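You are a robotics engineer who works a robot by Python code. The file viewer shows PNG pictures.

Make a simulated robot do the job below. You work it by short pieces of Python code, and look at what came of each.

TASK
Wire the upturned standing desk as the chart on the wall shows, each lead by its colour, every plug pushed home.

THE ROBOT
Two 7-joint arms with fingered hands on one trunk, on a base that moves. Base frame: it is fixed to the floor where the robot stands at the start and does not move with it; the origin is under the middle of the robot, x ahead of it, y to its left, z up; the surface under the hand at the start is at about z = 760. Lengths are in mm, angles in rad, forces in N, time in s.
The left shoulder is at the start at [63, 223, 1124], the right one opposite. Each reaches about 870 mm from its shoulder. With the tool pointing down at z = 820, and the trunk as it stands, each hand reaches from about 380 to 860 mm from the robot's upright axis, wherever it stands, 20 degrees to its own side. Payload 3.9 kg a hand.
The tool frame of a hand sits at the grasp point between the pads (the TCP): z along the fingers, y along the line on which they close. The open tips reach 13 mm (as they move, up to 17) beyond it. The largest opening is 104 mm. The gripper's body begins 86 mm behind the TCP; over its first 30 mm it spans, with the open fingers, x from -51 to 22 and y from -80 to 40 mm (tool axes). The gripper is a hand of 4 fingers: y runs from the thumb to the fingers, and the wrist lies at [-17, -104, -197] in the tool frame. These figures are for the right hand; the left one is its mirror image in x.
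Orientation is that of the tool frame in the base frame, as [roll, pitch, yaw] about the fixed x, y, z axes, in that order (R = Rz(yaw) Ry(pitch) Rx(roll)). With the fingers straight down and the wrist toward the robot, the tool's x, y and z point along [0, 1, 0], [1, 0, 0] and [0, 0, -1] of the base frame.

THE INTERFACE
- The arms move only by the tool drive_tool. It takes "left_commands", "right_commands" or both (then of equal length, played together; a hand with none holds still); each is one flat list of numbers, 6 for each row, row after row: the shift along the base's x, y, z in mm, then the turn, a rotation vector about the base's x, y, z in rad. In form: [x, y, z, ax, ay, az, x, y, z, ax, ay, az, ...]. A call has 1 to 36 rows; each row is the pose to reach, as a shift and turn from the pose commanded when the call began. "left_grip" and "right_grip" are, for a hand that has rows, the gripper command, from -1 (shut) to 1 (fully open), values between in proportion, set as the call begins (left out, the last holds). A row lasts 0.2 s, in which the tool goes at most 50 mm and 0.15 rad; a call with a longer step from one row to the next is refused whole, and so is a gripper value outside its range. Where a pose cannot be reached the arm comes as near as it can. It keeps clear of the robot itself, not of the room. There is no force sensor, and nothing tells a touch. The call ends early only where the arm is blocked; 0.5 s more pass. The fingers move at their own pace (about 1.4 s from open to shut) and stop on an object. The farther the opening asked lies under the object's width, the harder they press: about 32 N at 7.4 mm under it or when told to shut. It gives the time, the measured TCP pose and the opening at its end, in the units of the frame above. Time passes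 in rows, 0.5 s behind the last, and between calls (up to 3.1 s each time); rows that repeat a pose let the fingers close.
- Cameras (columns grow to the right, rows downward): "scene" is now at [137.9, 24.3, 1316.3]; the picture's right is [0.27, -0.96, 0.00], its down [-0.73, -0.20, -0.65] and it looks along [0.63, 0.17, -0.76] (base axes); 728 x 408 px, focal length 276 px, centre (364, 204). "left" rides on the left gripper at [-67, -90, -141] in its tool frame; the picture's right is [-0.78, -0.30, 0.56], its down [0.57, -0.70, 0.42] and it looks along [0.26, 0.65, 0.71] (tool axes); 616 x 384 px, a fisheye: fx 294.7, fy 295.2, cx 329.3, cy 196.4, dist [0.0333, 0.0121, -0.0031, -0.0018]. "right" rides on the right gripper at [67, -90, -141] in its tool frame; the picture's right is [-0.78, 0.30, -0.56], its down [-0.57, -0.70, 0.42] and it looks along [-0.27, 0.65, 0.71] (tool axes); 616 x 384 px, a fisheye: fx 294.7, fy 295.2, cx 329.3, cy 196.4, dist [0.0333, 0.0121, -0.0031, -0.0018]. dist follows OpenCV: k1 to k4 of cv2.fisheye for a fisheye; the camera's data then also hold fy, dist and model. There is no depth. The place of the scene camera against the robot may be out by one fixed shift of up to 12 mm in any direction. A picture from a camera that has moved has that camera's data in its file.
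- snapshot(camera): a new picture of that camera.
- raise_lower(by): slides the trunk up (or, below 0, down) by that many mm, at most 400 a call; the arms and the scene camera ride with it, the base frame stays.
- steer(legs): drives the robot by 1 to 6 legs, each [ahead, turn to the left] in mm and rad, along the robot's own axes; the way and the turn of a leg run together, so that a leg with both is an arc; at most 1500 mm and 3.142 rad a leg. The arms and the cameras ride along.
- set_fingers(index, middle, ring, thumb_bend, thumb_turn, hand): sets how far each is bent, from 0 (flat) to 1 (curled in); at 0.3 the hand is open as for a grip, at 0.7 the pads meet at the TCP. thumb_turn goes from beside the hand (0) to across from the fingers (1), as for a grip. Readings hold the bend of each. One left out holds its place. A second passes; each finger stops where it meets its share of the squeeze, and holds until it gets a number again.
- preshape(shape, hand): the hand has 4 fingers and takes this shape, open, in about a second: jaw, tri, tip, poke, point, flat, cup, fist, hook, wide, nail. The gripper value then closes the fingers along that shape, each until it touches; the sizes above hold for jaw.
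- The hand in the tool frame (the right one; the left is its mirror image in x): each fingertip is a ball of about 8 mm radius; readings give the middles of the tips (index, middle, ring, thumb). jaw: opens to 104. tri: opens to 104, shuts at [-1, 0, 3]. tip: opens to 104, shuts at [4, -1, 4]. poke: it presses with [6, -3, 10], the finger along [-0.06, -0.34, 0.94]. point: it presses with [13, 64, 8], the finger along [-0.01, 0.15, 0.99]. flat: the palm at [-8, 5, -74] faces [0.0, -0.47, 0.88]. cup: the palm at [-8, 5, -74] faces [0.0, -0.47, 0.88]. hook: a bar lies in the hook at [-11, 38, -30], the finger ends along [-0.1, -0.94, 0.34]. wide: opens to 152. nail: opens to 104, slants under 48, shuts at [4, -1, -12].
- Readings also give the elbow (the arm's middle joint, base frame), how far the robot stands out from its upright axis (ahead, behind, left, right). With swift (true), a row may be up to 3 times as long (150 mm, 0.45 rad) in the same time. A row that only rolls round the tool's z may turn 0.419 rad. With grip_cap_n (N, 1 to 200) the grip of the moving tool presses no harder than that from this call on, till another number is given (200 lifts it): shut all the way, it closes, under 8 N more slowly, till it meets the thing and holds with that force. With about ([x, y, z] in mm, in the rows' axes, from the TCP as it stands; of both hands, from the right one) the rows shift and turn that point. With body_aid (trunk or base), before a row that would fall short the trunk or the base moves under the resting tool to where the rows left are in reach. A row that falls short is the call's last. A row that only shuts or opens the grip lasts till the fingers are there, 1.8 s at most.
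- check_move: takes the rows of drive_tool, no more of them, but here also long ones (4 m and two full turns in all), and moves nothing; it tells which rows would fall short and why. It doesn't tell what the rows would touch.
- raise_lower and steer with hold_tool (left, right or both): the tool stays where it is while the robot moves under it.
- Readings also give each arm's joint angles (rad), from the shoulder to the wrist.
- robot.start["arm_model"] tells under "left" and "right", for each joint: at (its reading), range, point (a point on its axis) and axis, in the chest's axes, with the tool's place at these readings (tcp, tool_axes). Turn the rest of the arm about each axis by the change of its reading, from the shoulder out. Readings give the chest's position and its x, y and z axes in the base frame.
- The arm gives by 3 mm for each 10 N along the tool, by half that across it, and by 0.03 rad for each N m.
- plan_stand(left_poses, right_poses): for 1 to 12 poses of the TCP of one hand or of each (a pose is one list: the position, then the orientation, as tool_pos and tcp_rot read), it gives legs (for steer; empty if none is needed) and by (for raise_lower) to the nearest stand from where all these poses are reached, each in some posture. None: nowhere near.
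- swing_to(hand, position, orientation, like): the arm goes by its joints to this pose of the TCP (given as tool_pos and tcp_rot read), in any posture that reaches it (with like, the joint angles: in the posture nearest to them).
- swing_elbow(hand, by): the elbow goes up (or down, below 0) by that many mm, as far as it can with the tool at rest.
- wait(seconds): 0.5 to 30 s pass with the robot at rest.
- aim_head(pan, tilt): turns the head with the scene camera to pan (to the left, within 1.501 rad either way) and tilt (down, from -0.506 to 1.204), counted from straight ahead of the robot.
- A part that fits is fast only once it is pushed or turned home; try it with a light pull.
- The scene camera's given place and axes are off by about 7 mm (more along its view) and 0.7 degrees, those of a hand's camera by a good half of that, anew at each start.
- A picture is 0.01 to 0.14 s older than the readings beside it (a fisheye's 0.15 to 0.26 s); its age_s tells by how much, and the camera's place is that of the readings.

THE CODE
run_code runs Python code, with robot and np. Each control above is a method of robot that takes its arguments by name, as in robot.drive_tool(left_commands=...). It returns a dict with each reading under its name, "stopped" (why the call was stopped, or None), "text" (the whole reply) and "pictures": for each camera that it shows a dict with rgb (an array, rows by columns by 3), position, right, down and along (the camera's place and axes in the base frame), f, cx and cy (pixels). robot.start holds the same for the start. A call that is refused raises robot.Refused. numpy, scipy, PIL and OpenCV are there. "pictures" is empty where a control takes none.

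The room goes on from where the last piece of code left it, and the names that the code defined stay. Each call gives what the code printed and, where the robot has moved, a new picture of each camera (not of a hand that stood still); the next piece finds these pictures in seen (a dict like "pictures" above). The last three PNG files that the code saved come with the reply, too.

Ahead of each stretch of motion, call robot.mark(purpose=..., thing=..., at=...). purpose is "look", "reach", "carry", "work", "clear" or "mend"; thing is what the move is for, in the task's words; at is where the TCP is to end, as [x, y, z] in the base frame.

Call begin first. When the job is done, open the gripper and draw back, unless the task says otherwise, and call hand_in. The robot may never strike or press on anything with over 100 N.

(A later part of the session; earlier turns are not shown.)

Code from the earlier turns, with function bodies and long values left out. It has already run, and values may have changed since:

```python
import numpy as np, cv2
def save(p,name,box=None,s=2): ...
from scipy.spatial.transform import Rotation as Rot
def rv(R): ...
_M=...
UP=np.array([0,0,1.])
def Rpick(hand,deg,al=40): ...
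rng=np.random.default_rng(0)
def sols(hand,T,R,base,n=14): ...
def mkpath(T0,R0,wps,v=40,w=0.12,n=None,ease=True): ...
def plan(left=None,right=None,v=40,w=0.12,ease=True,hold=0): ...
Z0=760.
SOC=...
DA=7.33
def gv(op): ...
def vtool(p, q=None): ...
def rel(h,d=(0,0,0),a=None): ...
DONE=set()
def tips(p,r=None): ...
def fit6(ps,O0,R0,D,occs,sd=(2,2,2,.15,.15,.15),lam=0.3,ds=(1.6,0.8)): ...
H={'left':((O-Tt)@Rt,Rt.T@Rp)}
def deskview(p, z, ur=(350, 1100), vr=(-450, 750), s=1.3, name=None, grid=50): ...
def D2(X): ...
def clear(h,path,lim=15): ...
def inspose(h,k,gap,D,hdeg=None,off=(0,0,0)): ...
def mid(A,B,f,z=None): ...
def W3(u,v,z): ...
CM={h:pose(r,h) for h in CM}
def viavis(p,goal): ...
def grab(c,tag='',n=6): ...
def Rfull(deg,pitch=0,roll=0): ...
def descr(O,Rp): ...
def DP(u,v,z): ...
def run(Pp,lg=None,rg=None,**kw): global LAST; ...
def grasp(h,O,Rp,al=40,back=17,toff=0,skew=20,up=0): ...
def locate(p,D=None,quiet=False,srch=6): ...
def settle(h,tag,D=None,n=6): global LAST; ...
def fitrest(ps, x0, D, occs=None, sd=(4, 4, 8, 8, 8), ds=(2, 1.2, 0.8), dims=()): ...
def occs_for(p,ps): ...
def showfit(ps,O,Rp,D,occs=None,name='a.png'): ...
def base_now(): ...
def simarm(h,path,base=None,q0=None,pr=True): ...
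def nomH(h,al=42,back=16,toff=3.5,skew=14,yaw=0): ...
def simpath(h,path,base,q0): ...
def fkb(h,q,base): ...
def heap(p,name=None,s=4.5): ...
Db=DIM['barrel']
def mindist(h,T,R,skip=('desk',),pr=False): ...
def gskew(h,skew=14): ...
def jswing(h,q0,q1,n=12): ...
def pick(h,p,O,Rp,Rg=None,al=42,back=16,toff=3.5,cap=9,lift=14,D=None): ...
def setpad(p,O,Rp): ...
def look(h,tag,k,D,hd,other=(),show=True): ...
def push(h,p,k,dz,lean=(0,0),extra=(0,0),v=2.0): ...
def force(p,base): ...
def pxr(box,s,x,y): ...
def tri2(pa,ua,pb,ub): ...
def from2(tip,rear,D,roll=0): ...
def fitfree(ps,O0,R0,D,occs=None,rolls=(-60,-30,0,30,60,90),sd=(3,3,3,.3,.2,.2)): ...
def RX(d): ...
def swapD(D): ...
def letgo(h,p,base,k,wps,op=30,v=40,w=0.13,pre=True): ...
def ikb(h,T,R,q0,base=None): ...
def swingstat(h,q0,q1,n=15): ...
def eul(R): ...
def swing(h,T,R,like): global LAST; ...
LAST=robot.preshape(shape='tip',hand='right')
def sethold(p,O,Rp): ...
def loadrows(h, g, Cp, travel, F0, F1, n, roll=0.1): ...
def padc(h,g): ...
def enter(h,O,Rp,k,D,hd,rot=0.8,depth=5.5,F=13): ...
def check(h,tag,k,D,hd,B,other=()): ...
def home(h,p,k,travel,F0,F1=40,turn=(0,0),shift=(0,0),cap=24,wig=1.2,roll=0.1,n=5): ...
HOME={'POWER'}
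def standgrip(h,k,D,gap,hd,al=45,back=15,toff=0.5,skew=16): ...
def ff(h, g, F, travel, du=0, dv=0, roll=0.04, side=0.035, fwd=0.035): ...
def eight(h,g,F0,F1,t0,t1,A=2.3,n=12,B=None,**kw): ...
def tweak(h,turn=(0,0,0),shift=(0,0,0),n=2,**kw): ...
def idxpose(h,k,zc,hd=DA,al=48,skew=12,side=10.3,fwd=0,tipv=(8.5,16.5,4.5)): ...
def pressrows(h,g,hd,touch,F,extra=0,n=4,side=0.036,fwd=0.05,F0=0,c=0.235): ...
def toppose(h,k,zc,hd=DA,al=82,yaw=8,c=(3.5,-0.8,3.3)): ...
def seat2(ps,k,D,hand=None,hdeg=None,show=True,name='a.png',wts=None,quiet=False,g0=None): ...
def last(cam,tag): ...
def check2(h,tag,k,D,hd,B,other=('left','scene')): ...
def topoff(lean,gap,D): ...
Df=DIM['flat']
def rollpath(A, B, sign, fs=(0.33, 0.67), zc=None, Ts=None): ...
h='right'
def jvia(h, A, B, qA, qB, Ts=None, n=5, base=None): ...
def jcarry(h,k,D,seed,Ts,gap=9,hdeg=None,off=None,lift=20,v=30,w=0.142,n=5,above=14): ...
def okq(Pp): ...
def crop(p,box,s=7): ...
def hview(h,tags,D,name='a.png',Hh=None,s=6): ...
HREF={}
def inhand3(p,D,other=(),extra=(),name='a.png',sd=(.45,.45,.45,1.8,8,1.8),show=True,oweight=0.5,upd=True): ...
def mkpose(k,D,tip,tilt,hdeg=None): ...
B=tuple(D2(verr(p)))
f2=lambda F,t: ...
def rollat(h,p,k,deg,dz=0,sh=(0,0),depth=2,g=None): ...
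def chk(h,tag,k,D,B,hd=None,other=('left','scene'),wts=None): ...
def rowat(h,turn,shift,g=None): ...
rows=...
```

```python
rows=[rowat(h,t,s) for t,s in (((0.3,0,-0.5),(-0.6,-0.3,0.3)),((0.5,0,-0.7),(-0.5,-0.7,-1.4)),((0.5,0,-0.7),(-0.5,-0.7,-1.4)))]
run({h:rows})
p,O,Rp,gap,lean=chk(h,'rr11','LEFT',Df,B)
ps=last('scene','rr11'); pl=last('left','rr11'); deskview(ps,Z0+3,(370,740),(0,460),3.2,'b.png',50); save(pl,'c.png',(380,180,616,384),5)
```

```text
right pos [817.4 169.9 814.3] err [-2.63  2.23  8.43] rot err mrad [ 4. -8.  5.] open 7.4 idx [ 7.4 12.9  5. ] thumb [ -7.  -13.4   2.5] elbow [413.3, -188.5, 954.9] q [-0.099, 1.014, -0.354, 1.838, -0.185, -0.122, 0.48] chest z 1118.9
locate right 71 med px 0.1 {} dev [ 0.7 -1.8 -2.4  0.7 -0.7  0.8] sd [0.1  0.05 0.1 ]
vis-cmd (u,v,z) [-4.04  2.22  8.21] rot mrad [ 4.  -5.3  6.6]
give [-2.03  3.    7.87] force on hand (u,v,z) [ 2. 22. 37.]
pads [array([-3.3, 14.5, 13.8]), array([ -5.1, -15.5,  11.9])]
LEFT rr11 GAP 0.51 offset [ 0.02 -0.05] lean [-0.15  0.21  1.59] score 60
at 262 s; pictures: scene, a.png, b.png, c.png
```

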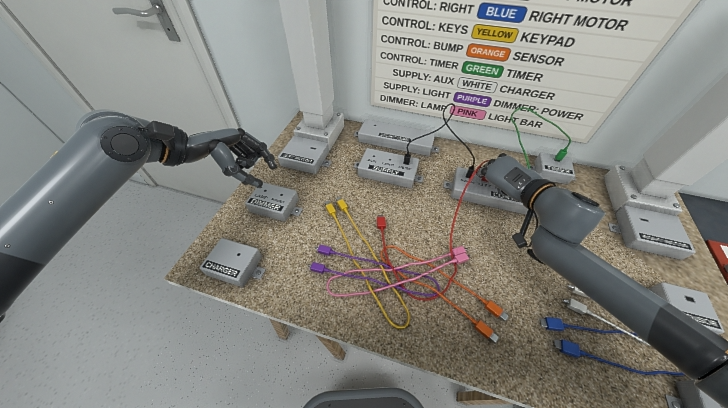

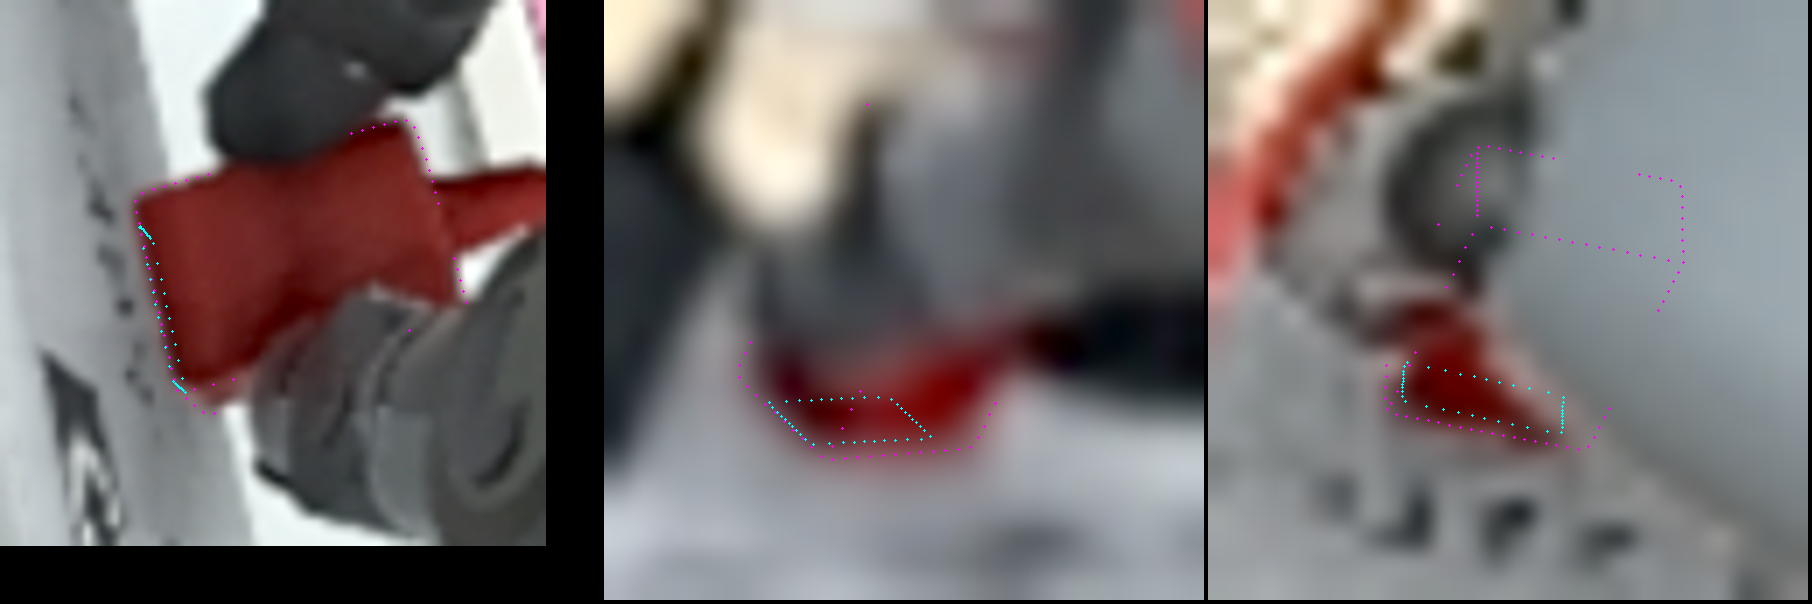

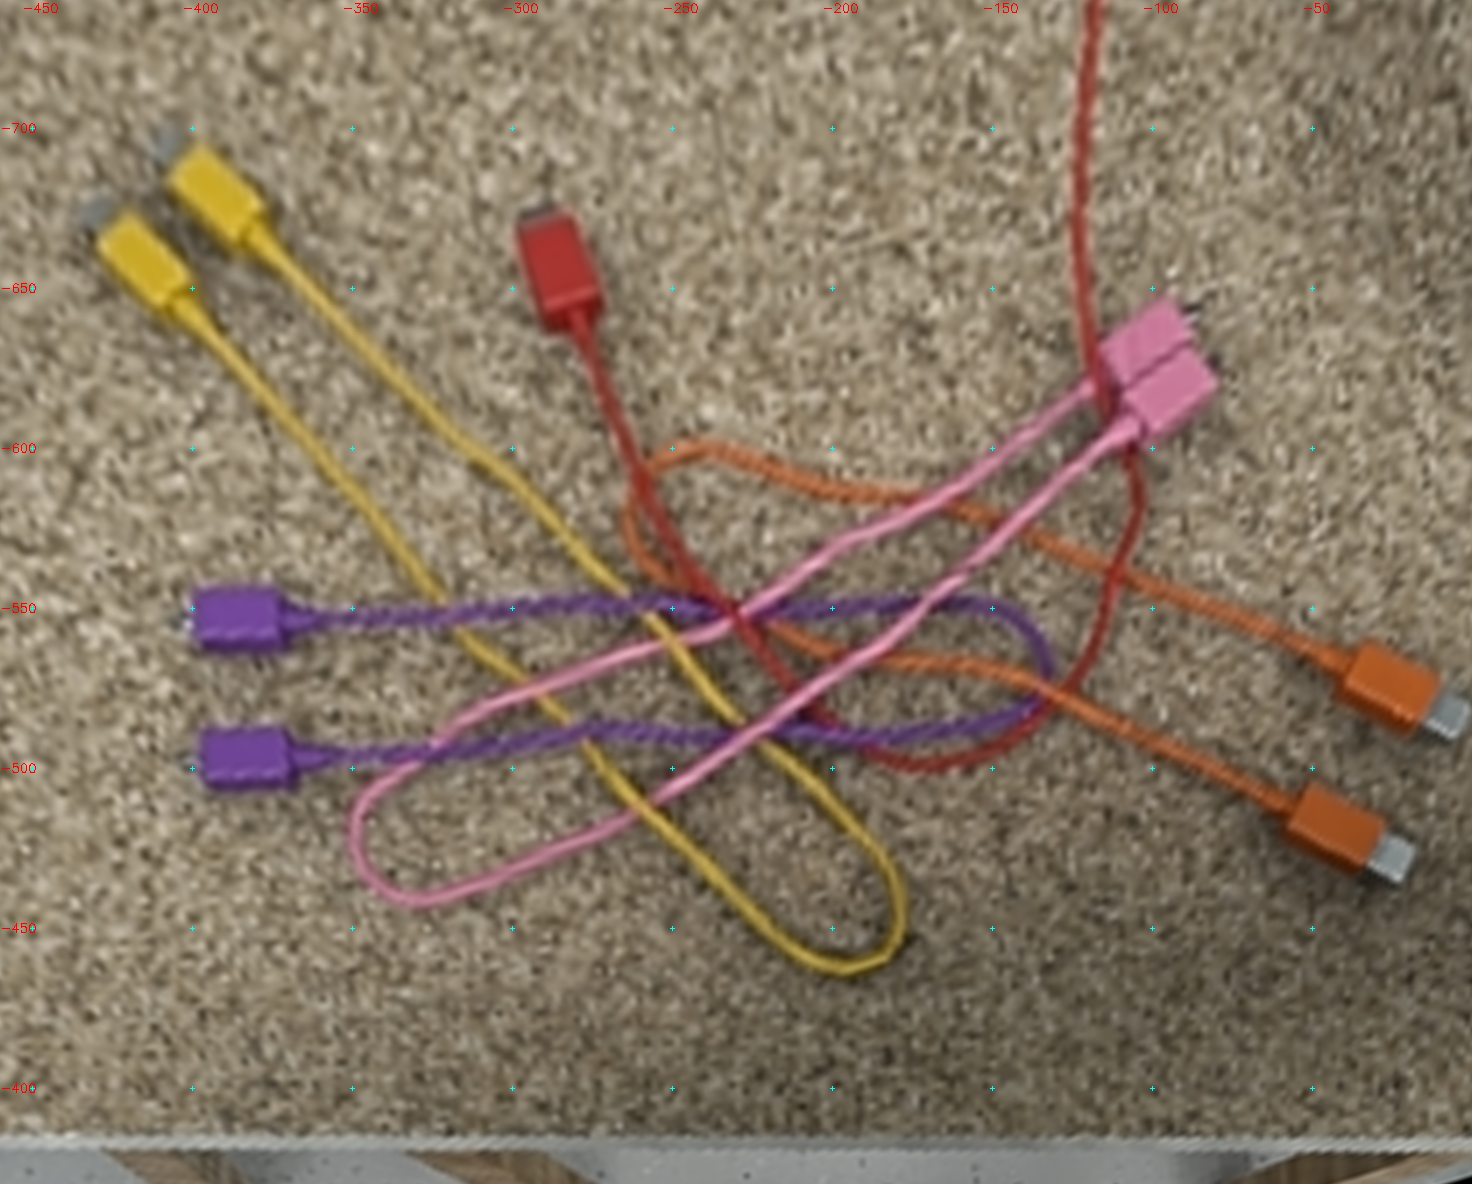

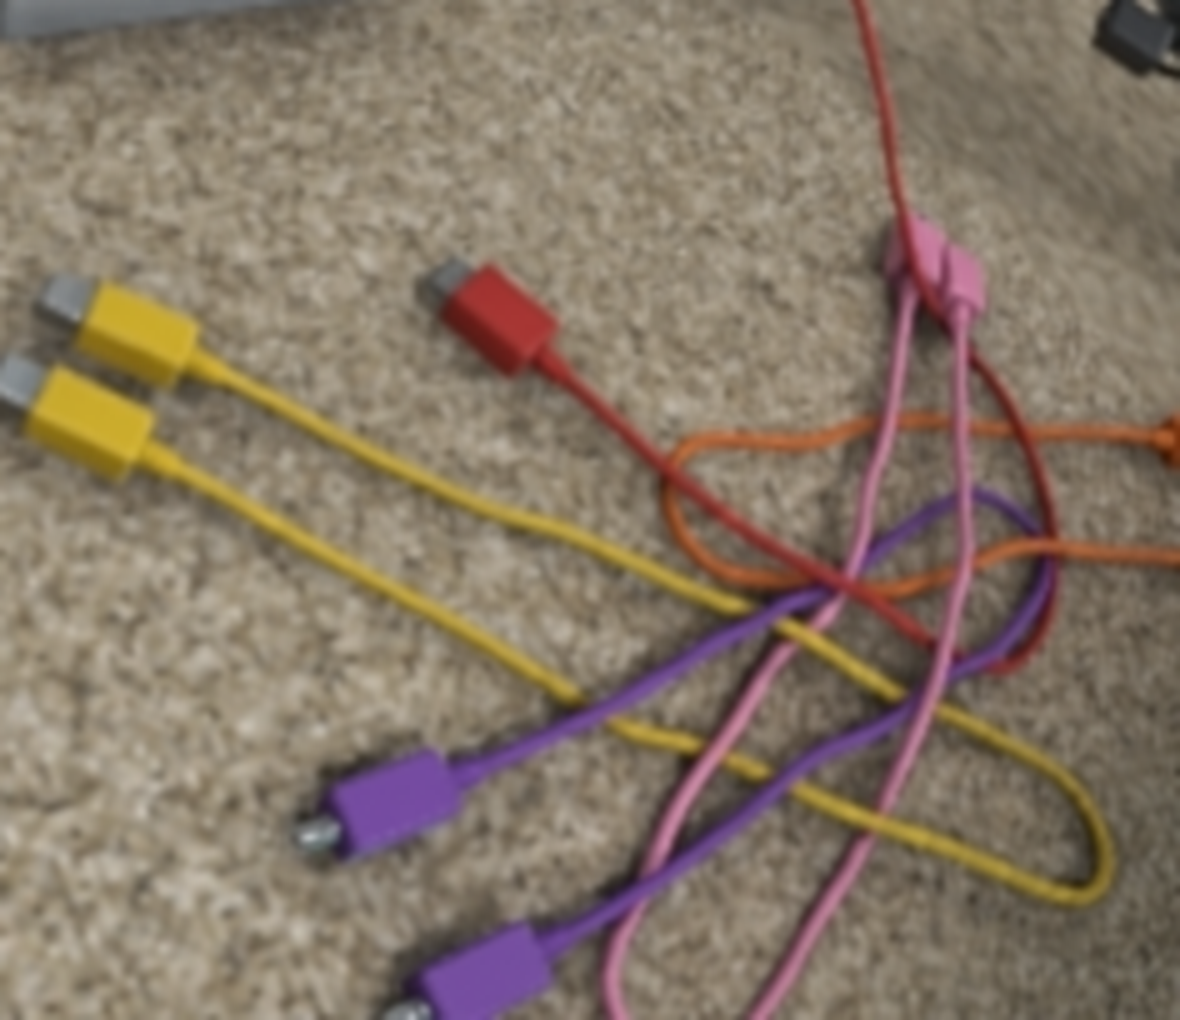

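```python
HOME.add('LEFT'); pLF=p; BLF=B
x0=DP(668,290,0); RLo,RLr=fitrest([pl,ps],(x0[0],x0[1],25,0,0),Df,sd=(6,6,12,8,8),ds=(3,2,1.2,.8)); showfit([pl,ps],RLo,RLr,Df)
dRL=descr(RLo,RLr)[0]
def trial(h,O,Rp,k,D,hdeg=None,base=None,seeds=30,al=42):
    base=base or base_now(); g=grasp(h,O,Rp,al,16,3.5,14); old=H.get(h); H[h]=nomH(h,al); tg=inspose(h,k,9,D,hdeg)
    if old is not None: H[h]=old
    for nm,ps_ in (('pick',g),('ins',tg)):
        S=[s for s in sols(h,*ps_,base,seeds) if s[2]>0.3]; S.sort(key=lambda s:s[1][2]); print(h,nm,len(S),mindist(h,*ps_))
        for s in S[::max(1,len(S)//5)]: print('   ',s[0].round(2),D2(s[1]).round(0),round(s[2],2))
trial('left',RLo,Rfull(dRL),'LMOT',Df); trial('right',RLo,Rfull(dRL),'LMOT',Df)
print(LAST['left_joint angles'],LAST['right_joint angles'])
```

```text
O [621.75 371.74 768.67] desk [664.1  289.38 768.67] dir 28.4 pitch(nose down) 1.4 roll 2.5
score 65.1 {}
O [621.75 371.74 768.67] desk [664.1  289.38 768.67] dir 28.4 pitch(nose down) 1.4 roll 2.5
left pick 2 (4.3, 'ringPIP', 'desk')
    [ 1.74 -0.   -1.98  1.55  1.43 -1.62 -2.29] [ 454.  386. 1140.] 0.39
    [ 1.8  -0.08 -2.03  1.14 -1.61  1.54  0.49] [ 451.  361. 1148.] 0.32
left ins 17 (30.3, 'thIP', 'LMOT')
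    [ 0.72  0.09  0.19  1.21  1.01 -1.31 -1.95] [350. 484. 922.] 0.49
    [ 0.69  0.32 -0.12  1.24  1.3  -1.12 -1.85] [328. 538. 930.] 0.73
    [ 0.82 -0.04  0.73  0.89 -2.43  1.39  0.73] [370. 461. 935.] 0.36
    [ 0.79  0.55 -0.54  0.84 -1.18  0.91  0.84] [326. 583. 968.] 0.8
    [ 0.83  0.69 -0.65  1.25  1.83 -0.78 -1.85] [314. 613. 993.] 1.03
    [ 1.07  0.82 -1.4   1.01 -0.18  0.63  0.51] [ 329.  629. 1047.] 0.97
right pick 1 (4.3, 'ringPIP', 'desk')
    [ 1.58  0.42 -1.86  1.63 -2.04  1.67  0.54] [ 589.   91. 1135.] 0.34
right ins 7 (30.3, 'thIP', 'LMOT')
    [ 0.83 -0.01 -0.76  1.03 -0.2  -0.65 -0.02] [491. 116. 935.] 0.39
    [ 0.95  0.14 -1.03  1.06 -0.1  -0.66  0.24] [526.  96. 962.] 0.55
    [ 0.97  0.16 -1.07  1.06 -0.09 -0.66  0.28] [531.  94. 967.] 0.56
    [ 1.1   0.26 -1.3   1.08 -0.01 -0.65  0.51] [555.  87. 999.] 0.66
    [ 1.17  0.29 -1.42  1.09  0.02 -0.64  0.62] [ 564.   87. 1017.] 0.69
    [ 1.25  0.31 -1.55  1.1   0.05 -0.63  0.76] [ 572.   89. 1039.] 0.72
    [ 1.46  0.33 -1.87  1.11  0.1  -0.58  1.08] [ 580.  103. 1091.] 0.7
[0.25, 1.038, -0.185, 2.065, 1.515, -1.028, 0.508] [-0.099, 1.014, -0.354, 1.838, -0.185, -0.122, 0.48]
at 262 s; pictures: a.png
```

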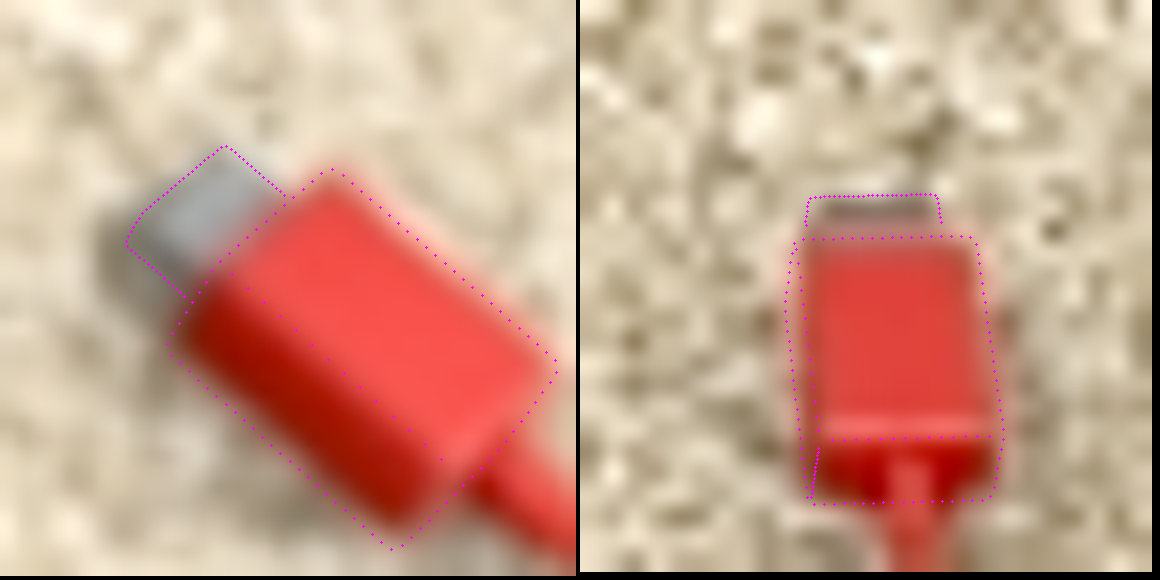

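```python
BL=(-1.7,-1.0,2.2)
def unload(h,p,B,f=1.1):
    T,R=vtool(p); d=T-p['cm'][0]-W3(*B); return rel(h,d*f)
def retreat(h,g,wps,v=35,w=0.13,n=None):
    z=g[1][:,2]; b=(g[0]-z*20+UP*6,g[1]); return [g,(g[0]-z*4+UP*1,g[1])]+mkpath(g[0]-z*4+UP*1,g[1],[b]+wps,v,w,n)
def padto(P_,n): return list(P_)+[P_[-1]]*(n-len(P_))
gR=unload('right',pLF,BLF)
parkR=(DP(650,-20,885),Rpick('right',115,35))
w1=(gR[0]+W3(-75,-12,50),gR[1]); via,ro=rollpath(w1,parkR,0,fs=(0.5,),zc=890); print(ro)
PR=retreat('right',gR,[w1]+via+[parkR]); clear('right',PR,10); simarm('right',PR); print(len(PR),okq({'right':PR}))
RpL=Rfull(28.4); OL=np.array([RLo[0],RLo[1],Z0+6.15])
gpL=grasp('left',OL,RpL,42,18,1.5,14,15); gpL=(gpL[0]-W3(*BL),gpL[1]); preL=(gpL[0]+UP*30,gpL[1])
qB,o=ikb('left',*preL,np.array([1.74,0,-1.98,1.55,1.43,-1.62,-2.29])); print(qB,o)
via=jvia('left',CM['left'],preL,np.array(LAST['left_joint angles']),qB,[DP(630,380,890)],4)
PL=plan(left=via+[preL,gpL],v=35,w=0.14,hold=1)['left']; clear('left',PL,10); simarm('left',PL); print(len(PL),okq({'left':PL}))
via=[mid(CM['left'],preL,0.6,885)]
PL2=plan(left=via+[preL,gpL],v=35,w=0.14,hold=1)['left']; clear('left',PL2,10); simarm('left',PL2); print(len(PL2),okq({'left':PL2}))
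```

```text
55.73165184798793
clear right [(-4.5, ('idxDIP', 'plug POWER'), 0), (2.4, ('thIP', 'CONTROL'), 0)]
right fail [12] margin 0.10 worst (88, 'fore', 'desk', 0) end q [-1.05  1.39  0.56  2.   -0.86  0.57  2.84] elbow [ 325. -269. 1129.]
18 True
[ 1.81  0.06 -1.92  1.63  1.47 -1.67 -2.3 ] True
clear left []
left fail [] margin 0.10 worst (105, 'fore', 'desk', 33) end q [ 1.49  0.09 -1.79  1.56  1.16 -1.86 -2.35] elbow [ 390.  482. 1084.]
35  row 24, 25, 26, 27, 28, 29, 30, 31, 32, 33, 34, 35 (row 24: the arm would meet the robot's body; short
clear left []
left fail [14, 15, 16, 17, 18] margin 0.10 worst (56, 'fore', 'desk', 18) end q [ 0.36 -0.3  -0.88  1.21 -0.76 -1.91  2.9 ] elbow [234. 365. 871.]
19  row 15, 16, 17, 18, 19 (row 15: the arm would meet the robot's body; short by 19.0 mm and 0.14 rad; th
at 262 s; pictures: scene
```

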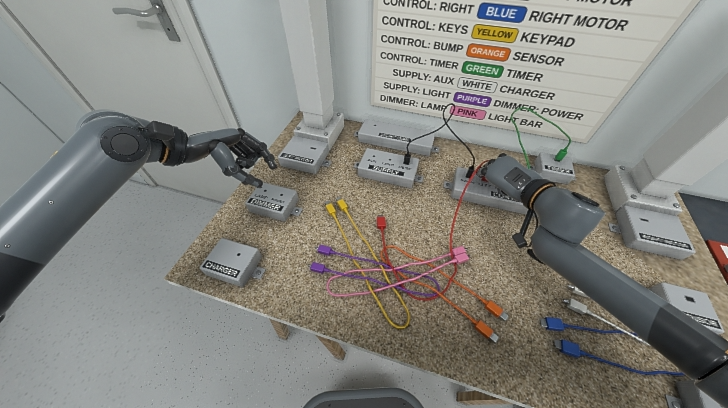

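```python
def search(h,A,qA,B,Ts,tail=(),base=None,ntry=10,v=35,w=0.142,pre=(),seeds=None,top=4,amp=0.35,after=None):
    base=base or base_now(); cands=[]; P_=np.array([A[0]]+list(Ts)+[B[0]]); S=np.r_[0,np.cumsum(np.linalg.norm(np.diff(P_,axis=0),axis=1))]
    pos=lambda f:np.array([np.interp(f*S[-1],S,P_[:,i]) for i in range(3)]); fs=np.arange(1,5)/5; Tv=[pos(f) for f in fs]
    fam=[rollpath(A,B,sg,fs,Ts=Tv)[0] for sg in (1,-1)]
    if seeds is None:
        Sx=[s for s in sols(h,*B,base,20) if s[2]>0.25]; Sx.sort(key=lambda s:np.abs(s[0]-qA).sum()); seeds=[s[0] for s in Sx[:3]]
    fam+=[jvia(h,A,B,qA,ikb(h,*B,np.array(s,float),base)[0],Ts,4,base) for s in seeds]
    for i,via0 in enumerate(fam):
        if len(mkpath(*A,via0+[B],v,w))>42: continue
        for j in range(ntry):
            a=np.zeros(3) if j==0 else rng.normal(0,amp,3)*[1,1,.5]
            via=[(T,Rot.from_rotvec(a*w_).as_matrix()@R) for (T,R),w_ in zip(via0,(.6,1,1,.6))]
            path=mkpath(*A,via+[B]+list(tail),v,w); q,fail,mm,worst=simpath(h,path[::2]+path[-1:],base,qA)
            rg=_M[h][5]; em=min((q-rg[:,0]).min(),(rg[:,1]-q).min()); md=min(mindist(h,*x)[0] for x in path[2:-6:2] or path[:1])
            cands.append((-(len(fail)>0)*10+min(mm,.4)+min(em,.5)-len(path)*0.02+min(worst-40,0)/50+min(md-15,0)/20,len(path),round(mm,2),round(worst),md,i,q.round(2),path))
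    cands.sort(key=lambda c:-c[0])
    for c in cands[:top]: print('  score %.2f'%c[0],c[1:7])
    return cands
import time; t0=time.time()
h='right'; A=(gR[0]+W3(-70,0,45),gR[1]); P0=retreat(h,gR,[A]); qA=simarm(h,P0,pr=False)
gp=grasp(h,OL,RpL,42,18,1.5,14,15); gp=(gp[0]-W3(-1.2,2.0,2.0),gp[1]); pre=(gp[0]+UP*30,gp[1])
C=search(h,A,qA,pre,[DP(715,180,885)],[gp],ntry=6); print(time.time()-t0)
for c in C[:3]: print(okq({h:(P0+c[-1])[:36]}))
```

```text
score 0.21 (29, np.float64(0.36), 105, 67.6, 1, array([ 1.71,  0.39, -1.97,  1.65, -1.92,  1.58,  0.59]))
  score -0.03 (29, np.float64(0.16), 105, 64.3, 1, array([ 1.86,  0.34, -2.18,  2.02,  1.3 , -1.45, -2.16]))
  score -0.10 (31, np.float64(0.26), 105, 72.9, 1, array([ 2.05,  0.14, -2.31,  1.62, -1.53,  1.21,  0.64]))
  score -0.17 (29, np.float64(0.17), 105, 66.2, 1, array([ 2.06,  0.13, -2.32,  1.62, -1.51,  1.2 ,  0.64]))
3.1813502311706543
: row 29, 30, 31, 32 (row 29: the arm would meet the robot's body; short by 1.0 mm and 0.524 rad; anoth
: row 29, 30, 31, 32 (row 29: the arm would meet the robot's body; short by 1.0 mm and 0.489 rad; anoth
: row 31, 32, 33, 34 (row 31: the arm would meet the robot's body; short by 1.0 mm and 0.82 rad; anothe
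at 262 s; pictures: scene
```

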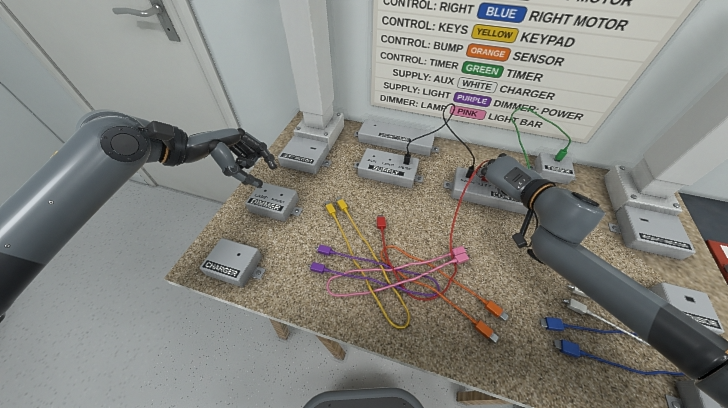

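```python
path=C[0][-1]; PRa=P0+path[:17]
obsL=(DP(690,665,890),CM['left'][1]); PLa=mkpath(*CM['left'],[obsL],30,0.1,len(PRa)); clear('left',PLa,20); simarm('left',PLa); clear(h,PRa,10)
print(okq({'right':PRa,'left':PLa}))
assert okq({'right':PRa,'left':PLa}) is True
robot.mark(purpose='clear',thing='let go of the red plug in CONTROL LEFT',at=[float(x) for x in A[0]])
run(plan(right=[gR],v=6,ease=False))
run({'right':PRa[:len(P0)]},rg=gv(30)); DONE.add('LEFT')
robot.mark(purpose='reach',thing='second plug of the red lead',at=[float(x) for x in gp[0]-UP*15])
run({'right':PRa[len(P0):],'left':mkpath(*CM['left'],[obsL],30,0.1,len(PRa)-len(P0))})
rest=path[17:]+[path[-1]]; simarm(h,rest); print(okq({h:rest}))
```

```text
clear left []
left fail [] margin 0.47 worst (174, 'fore', 'CHG', 22) end q [ 0.7   0.87 -0.28  1.23  1.66 -1.23  0.02] elbow [ 175.  678. 1004.]
clear right [(-4.5, ('idxDIP', 'plug POWER'), 0), (2.4, ('thIP', 'CONTROL'), 0)]
True
right pos [817.4 170.4 815.7] err [ 0.   -0.25  1.18] rot err mrad [-1.  2.  4.] open 7.2 idx [ 8.  11.9  4.8] thumb [ -7.  -13.4   2.5] elbow [413.4, -192.3, 957.5] q [-0.099, 1.028, -0.36, 1.854, -0.176, -0.143, 0.487] chest z 1119.5
right pos [749.2 163.6 861.3] err [1.23 1.88 1.78] rot err mrad [-1.  3.  1.] open 31.8 idx [ 9.1 22.7  4.3] thumb [  0.1 -24.8   3.4] elbow [370.6, -230.1, 990.0] q [-0.354, 1.112, -0.202, 2.162, -0.204, -0.258, 0.534] chest z 1119.6
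right pos [665.8 293.  867.9] err [1.13 0.31 1.48] rot err mrad [ 0. -0. -3.] open 31.7 idx [ 9.1 22.7  4.3] thumb [  0.4 -24.1   3. ] elbow [587.4, -59.9, 1179.9] q [1.454, 1.223, -1.557, 1.815, -1.421, 1.169, 0.871] chest z 1120.6
left pos [599.3 748.8 890.3] err [-0.22  1.2   0.3 ] rot err mrad [-6.  2.  2.] open 30.6 idx [-8.5 21.6  5. ] thumb [ -0.1 -24.8   3.1] elbow [173.8, 675.9, 1002.1] q [0.693, 0.866, -0.265, 1.232, 1.655, -1.237, 0.017] chest z 1120.6
right fail [] margin 0.36 worst (105, 'fore', 'desk', 11) end q [ 1.65  0.41 -1.91  1.65 -1.97  1.63  0.57] elbow [ 569.  172. 1156.]
True
at 269 s; pictures: scene, right, left
```

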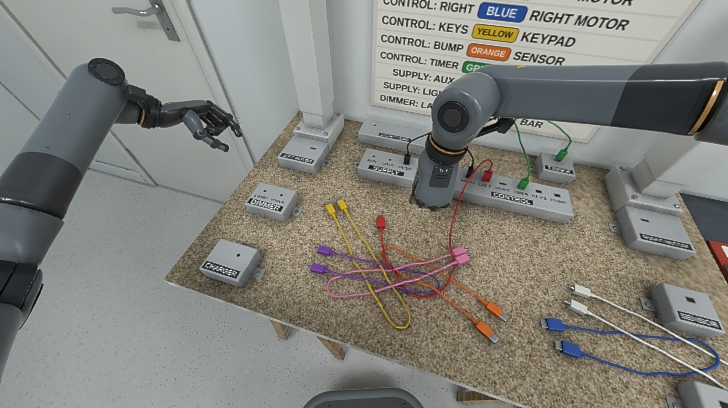

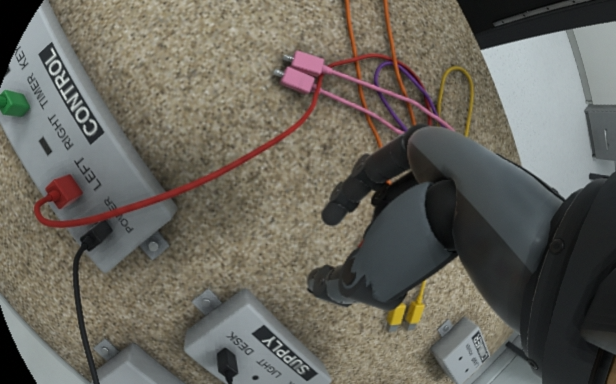

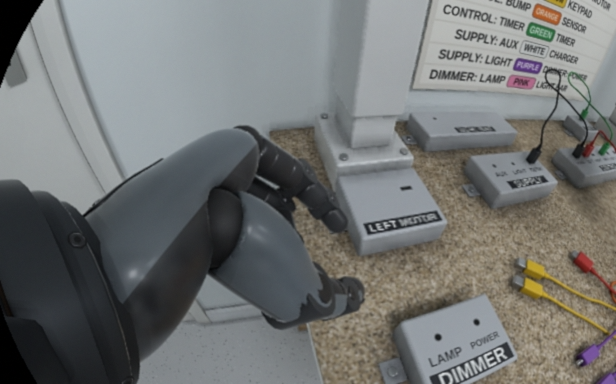

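```python
p=settle(h,'rl0'); 
for k,D in (('LEFT',Df),('DESK',Db),('POWER',Db)): seat2([p,locate(grab('scene','rl0',6),quiet=True)],k,D,None,DA,show=(k=='LEFT'),name='b.png')
run({h:rest})
p=settle(h,'rl1'); pl=locate(grab('left','rl1',6),quiet=True)
oc=occs_for(p,[p,pl]); O,Rp=fitrest([p,pl],(OL[0],OL[1],28.4,0,0),Df,oc,sd=(1.5,1.5,3,3,3)); showfit([p,pl],O,Rp,Df,oc)
print([(t-OL)@RpL for t in tips(p,p['r'])[::3]])
```

```text
locate right 286 med px 0.06 2 dev [ 2.1 -4.2  0.   5.6  1.4 -7.9] sd [0.09 0.08 0.05]
locate right 282 med px 0.06 3 dev [ 1.7 -1.4 -0.  -3.6  1.3  0.6] sd [0.09 0.08 0.05]
vis-cmd (u,v,z) [ 0.1  -0.57  2.6 ] rot mrad [-3.5  0.6 -2.4]
LEFT rl0 GAP 0.13 offset [-0.03  0.01] lean [-2.08  1.64 -0.38] score 65
DESK rl0 GAP 0.92 offset [-0.04  0.03] lean [ 0.38 -3.43 -1.73] score 65
POWER rl0 GAP 0.13 offset [-0.09 -0.01] lean [1.3  1.11 0.46] score 53
right pos [602.4 359.9 782.8] err [-0.18  1.05 -0.02] rot err mrad [ 3. -4. -1.] open 31.7 idx [ 9.1 22.7  4.3] thumb [  0.4 -24.1   3. ] elbow [568.8, 172.3, 1158.4] q [1.667, 0.407, -1.915, 1.655, -1.96, 1.627, 0.576] chest z 1117.0
locate right 432 med px 0.11 4 dev [ 4.1  1.   1.9 -1.   0.4  0.5] sd [0.05 0.05 0.05]
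locate right 429 med px 0.1 4 dev [ 2.9  0.8  0.4 -0.5  0.5  0.7] sd [0.05 0.05 0.05]
vis-cmd (u,v,z) [-0.29  1.89  2.42] rot mrad [ 3.9 -2.6 -1.9]
O [622.11 372.1  768.91] desk [664.5  289.68 768.91] dir 26.3 pitch(nose down) -1.0 roll 0.9
score 51.9 {}
[array([-17.75, -24.71,  16.44]), array([-15.44,  22.82,  18.41])]
at 273 s; pictures: scene, right, b.png, a.png
```

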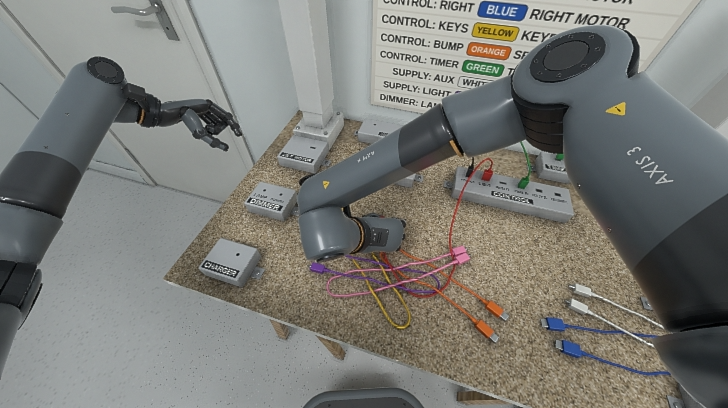

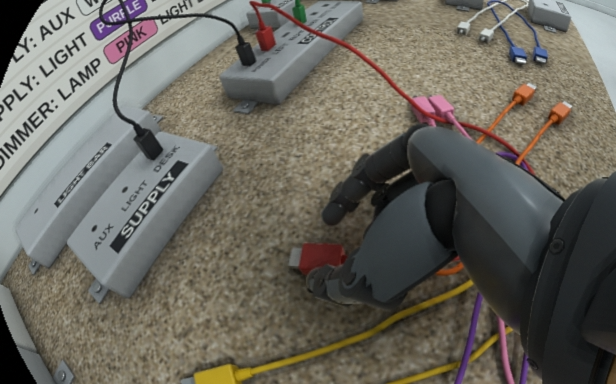

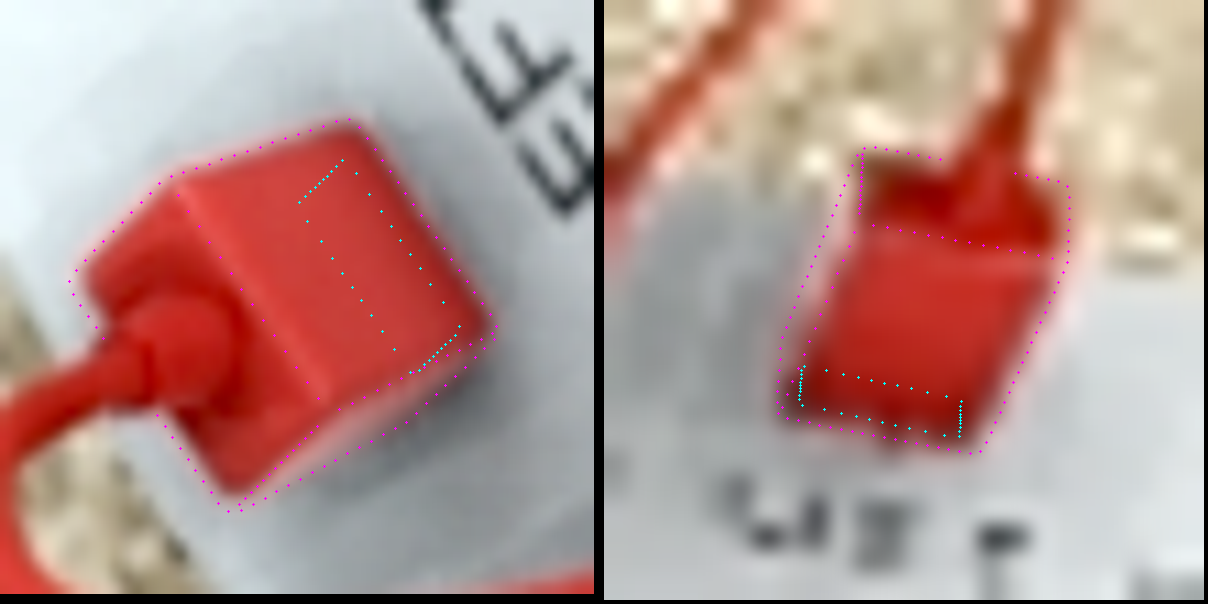

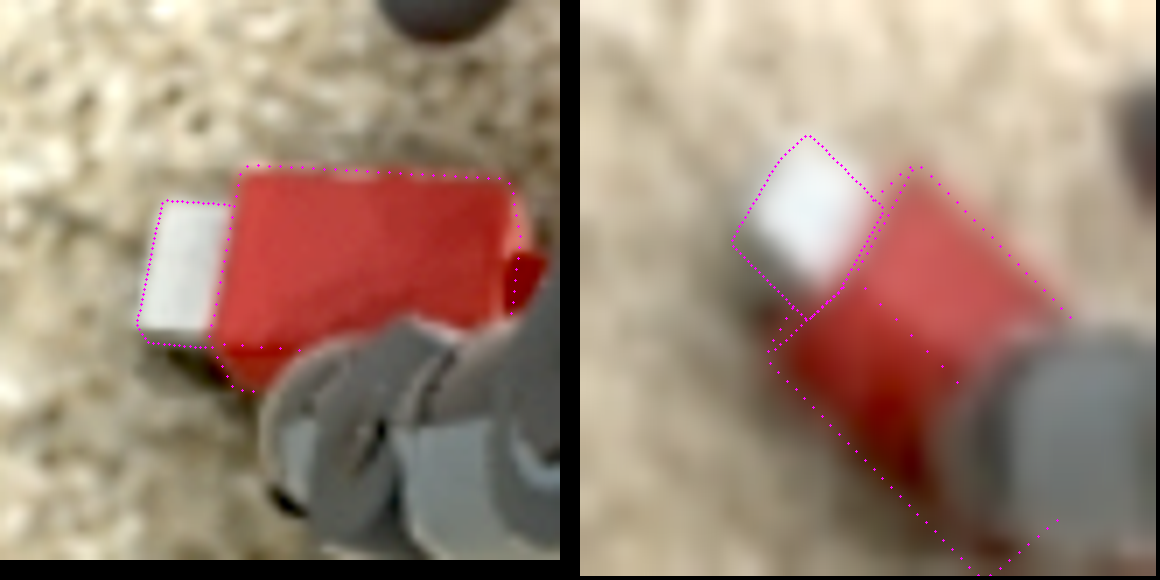

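```python
def pick2(h,p,O,Rp,D,tag,al=42,back=18,toff=1.8,cap=16,other=('left',),lat=0,op=None):
    goal=grasp(h,O,Rp,al,back,toff,14); g=viavis(p,goal); gk='lg' if h=='left' else 'rg'
    print('shift',D2(g[0]-CM[h][0]),'turn',np.degrees(rv(g[1]@CM[h][1].T)))
    g0=(g[0]+Rp[:,1]*lat,g[1])
    run(plan(**{h:[(g0[0]+UP*8,g[1]),g0]},v=6,w=0.03),**({} if op is None else {gk:gv(op)}))
    run({h:[g]},**{gk:-1},grip_cap_n=9); run({h:[g]},**{gk:-1},grip_cap_n=cap)
    H[h]=((O-goal[0])@goal[1],goal[1].T@Rp)
    p=settle(h,tag,D); ot=[locate(grab(c,tag,8),quiet=True) for c in other]; ps=[p]+ot; oc=occs_for(p,ps)
    O2,R2,sc=fit6(ps,O,Rp,D,oc,sd=(2,2,.6,.07,.05,.15)); descr(O2,R2); showfit(ps,O2,R2,D,oc); sethold(p,O2,R2); setpad(p,O2,R2); HREF[h]=H[h]
    return p,O2,R2
p,O,Rp=pick2(h,p,np.array([622.0,372.0,Z0+6.15]),Rfull(27),Df,'rl2')
h='right'; A=rel(h,[0,0,22]); tg=inspose(h,'LMOT',9,Df); tg=(tg[0]-W3(-2,-0.5,1.5),tg[1]); pre=(tg[0]+UP*22+W3(-10,0,0),tg[1])
C=search(h,A,np.array(LAST['right_joint angles']),pre,[DP(690,340,860),DP(760,460,875)],[tg],ntry=8,v=25)
for c in C[:3]: print(okq({h:[A]+c[-1][:35]}))
```

```text
shift [ -0.83   0.87 -15.12] turn [-0.24  0.12 -1.29]
right pos [600.9 360.5 771. ] err [-0.75  0.89  3.3 ] rot err mrad [-8.  2. -0.] open 31.3 idx [ 9.1 22.7  4.3] thumb [ -0.4 -25.2   3.5] elbow [567.5, 178.7, 1145.3] q [1.637, 0.375, -1.922, 1.602, -1.957, 1.628, 0.571] chest z 1117.0
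right pos [600.5 360.8 771.1] err [-1.15  1.19  3.4 ] rot err mrad [-7.  2.  1.] open 21.0 idx [ 7.3 16.5  4.5] thumb [  0.8 -20.    3.3] elbow [567.5, 178.7, 1145.3] q [1.637, 0.377, -1.922, 1.606, -1.957, 1.627, 0.572] chest z 1117.0
right pos [602.8 361.1 770.7] err [1.15 1.49 3.  ] rot err mrad [-0. -3. -1.] open 13.0 idx [ 8.2 11.7  3.8] thumb [  0.2 -17.1   3.8] elbow [566.3, 177.3, 1147.0] q [1.639, 0.377, -1.92, 1.606, -1.958, 1.627, 0.578] chest z 1117.0
locate right 418 med px 0.11 {'AUX': [0.2, -0.2], 'LIGHT': [0.0, -0.0], 'RIGHT': [0.1, 0.0], 'LBAR': [0.1, -0.0]} dev [ 1.9  0.6  0.4 -0.4  1.5 -1.4] sd [0.05 0.05 0.05]
vis-cmd (u,v,z) [0.34 2.83 5.24] rot mrad [ 5.1 -2.9 -1.2]
O [622.76 371.88 768.61] desk [665.11 289.39 768.61] dir 25.5 pitch(nose down) -0.9 roll 0.1
PAD [[-16.6  -12.67   5.51]
 [-17.42  17.18   4.31]]
  score 0.32 (29, np.float64(0.42), 115, 52.2, 2, array([ 1.54,  0.3 , -1.99,  1.12,  0.15, -0.58,  1.16]))
  score 0.30 (30, np.float64(0.4), 108, 51.3, 3, array([ 1.2 ,  0.29, -1.46,  1.1 ,  0.04, -0.66,  0.62]))
  score 0.28 (31, np.float64(0.41), 108, 37.9, 2, array([ 1.57,  0.3 , -2.03,  1.12,  0.15, -0.57,  1.21]))
  score 0.28 (31, np.float64(0.41), 82, 26.9, 3, array([ 1.03,  0.2 , -1.18,  1.07, -0.04, -0.68,  0.36]))
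: row 26 (row 26: joint 3, 4 at its end (1 is at the shoulder); short by 8.0 mm and 4.224 rad; another 
: row 27 (row 27: joint 3 at its end (1 is at the shoulder); short by 9.0 mm and 3.962 rad; another pos
: row 28 (row 28: joint 3 at its end (1 is at the shoulder); short by 10.0 mm and 4.573 rad; another po
at 277 s; pictures: scene, right, a.png
```

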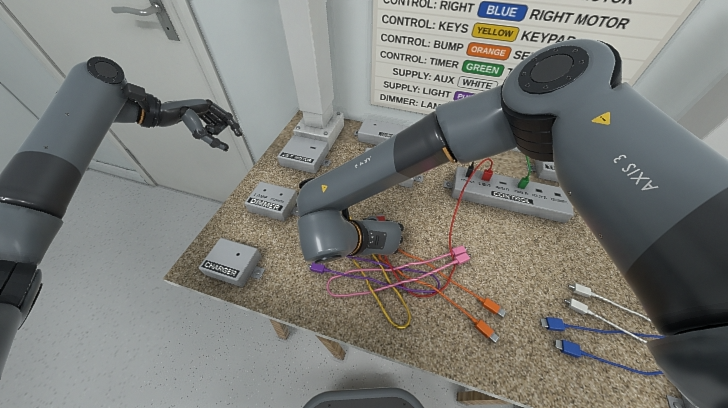

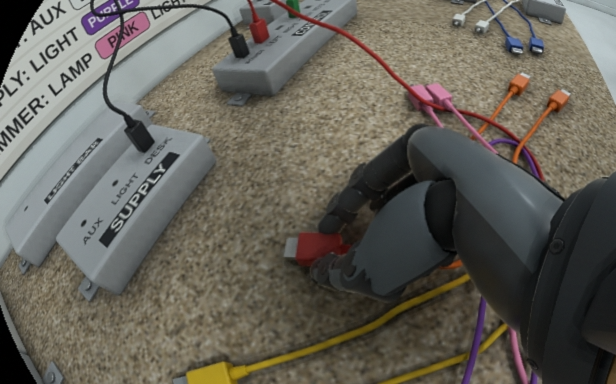

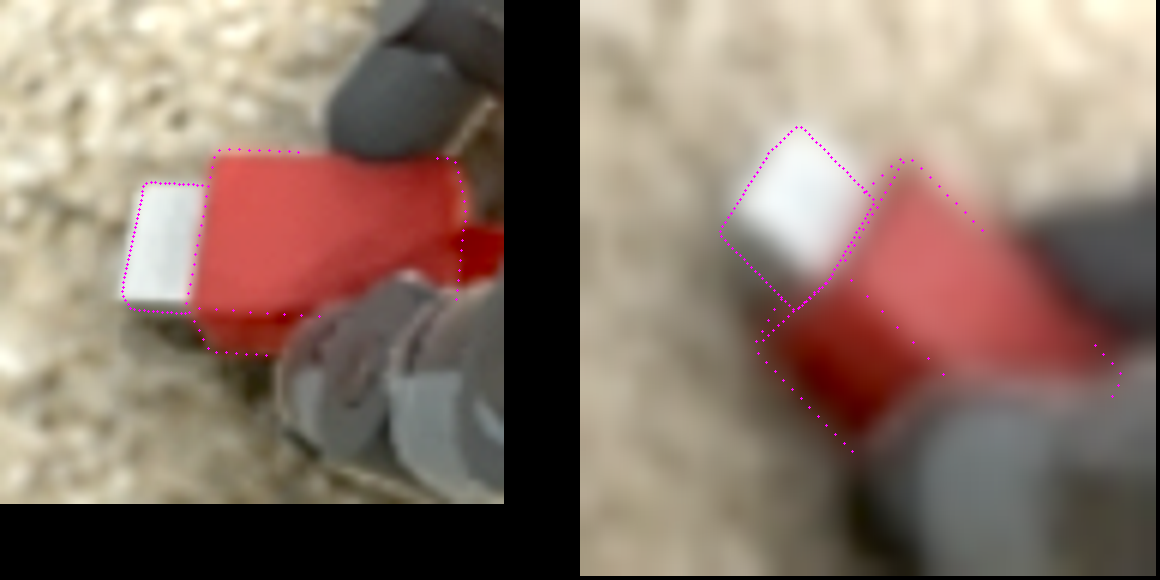

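```python
path=C[1][-1]
robot.mark(purpose='carry',thing='red plug to the LEFT MOTOR socket',at=[float(x) for x in tg[0]])
Pa=[rel(h,[0,0,8]),A]+path[:15]; clear(h,Pa[1:],10); assert okq({h:Pa}) is True; run({h:Pa})
rest=path[15:]; simarm(h,rest); print(okq({h:rest}))
```

```text
clear right []
right pos [667.6 488.  867.3] err [ 0.24  0.38 -0.01] rot err mrad [-4.  1.  3.] open 13.0 idx [ 7.6 14.   4.2] thumb [ -3.2 -14.9   3.7] elbow [587.6, -6.4, 1044.7] q [1.019, 0.86, -1.203, 1.401, -0.93, 0.789, 0.115] chest z 1118.6
right fail [] margin 0.67 worst (108, 'fore', 'desk', 6) end q [ 1.16  0.27 -1.39  1.09  0.02 -0.67  0.56] elbow [ 548.  160. 1013.]
True
at 281 s; pictures: scene, right
```

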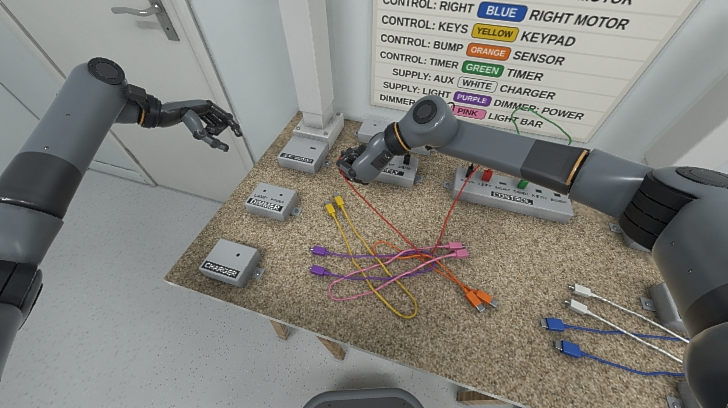

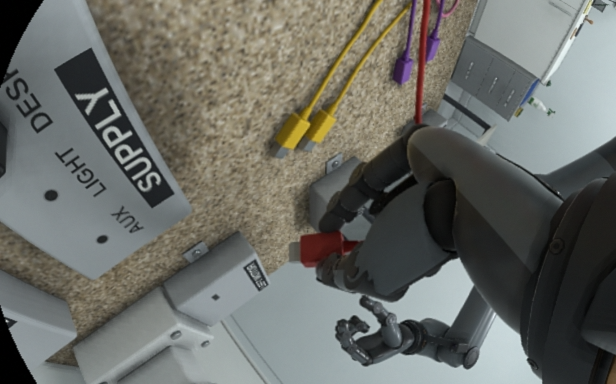

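```python
ps=locate(grab('scene','rl3',8),quiet=True); p=settle(h,'rl3',Df); pl=locate(grab('left','rl3',8),quiet=True)
deskview(ps,Z0+3,(380,760),(0,480),3.0,'a.png',50)
O,Rp=inhand3(p,Df,[pl],name='b.png')
```

```text
locate right 169 med px 0.07 {'AUX': [0.0, -0.0], 'LIGHT': [0.2, 0.2], 'LMOT': [0.1, 0.1]} dev [ 2.7 -3.  -0.7 -0.4  1.3 -1.2] sd [0.06 0.07 0.09]
vis-cmd (u,v,z) [ 1.16 -0.34  1.03] rot mrad [-2.5 -2.9  1.8]
starts [(74.4, 13.5), (74.4, 12.4), (74.4, 12.8)] pivot shift [-0.86  0.16 -0.26] turn [-0.72 13.49  2.55]
at 295 s; pictures: a.png, b.png
```

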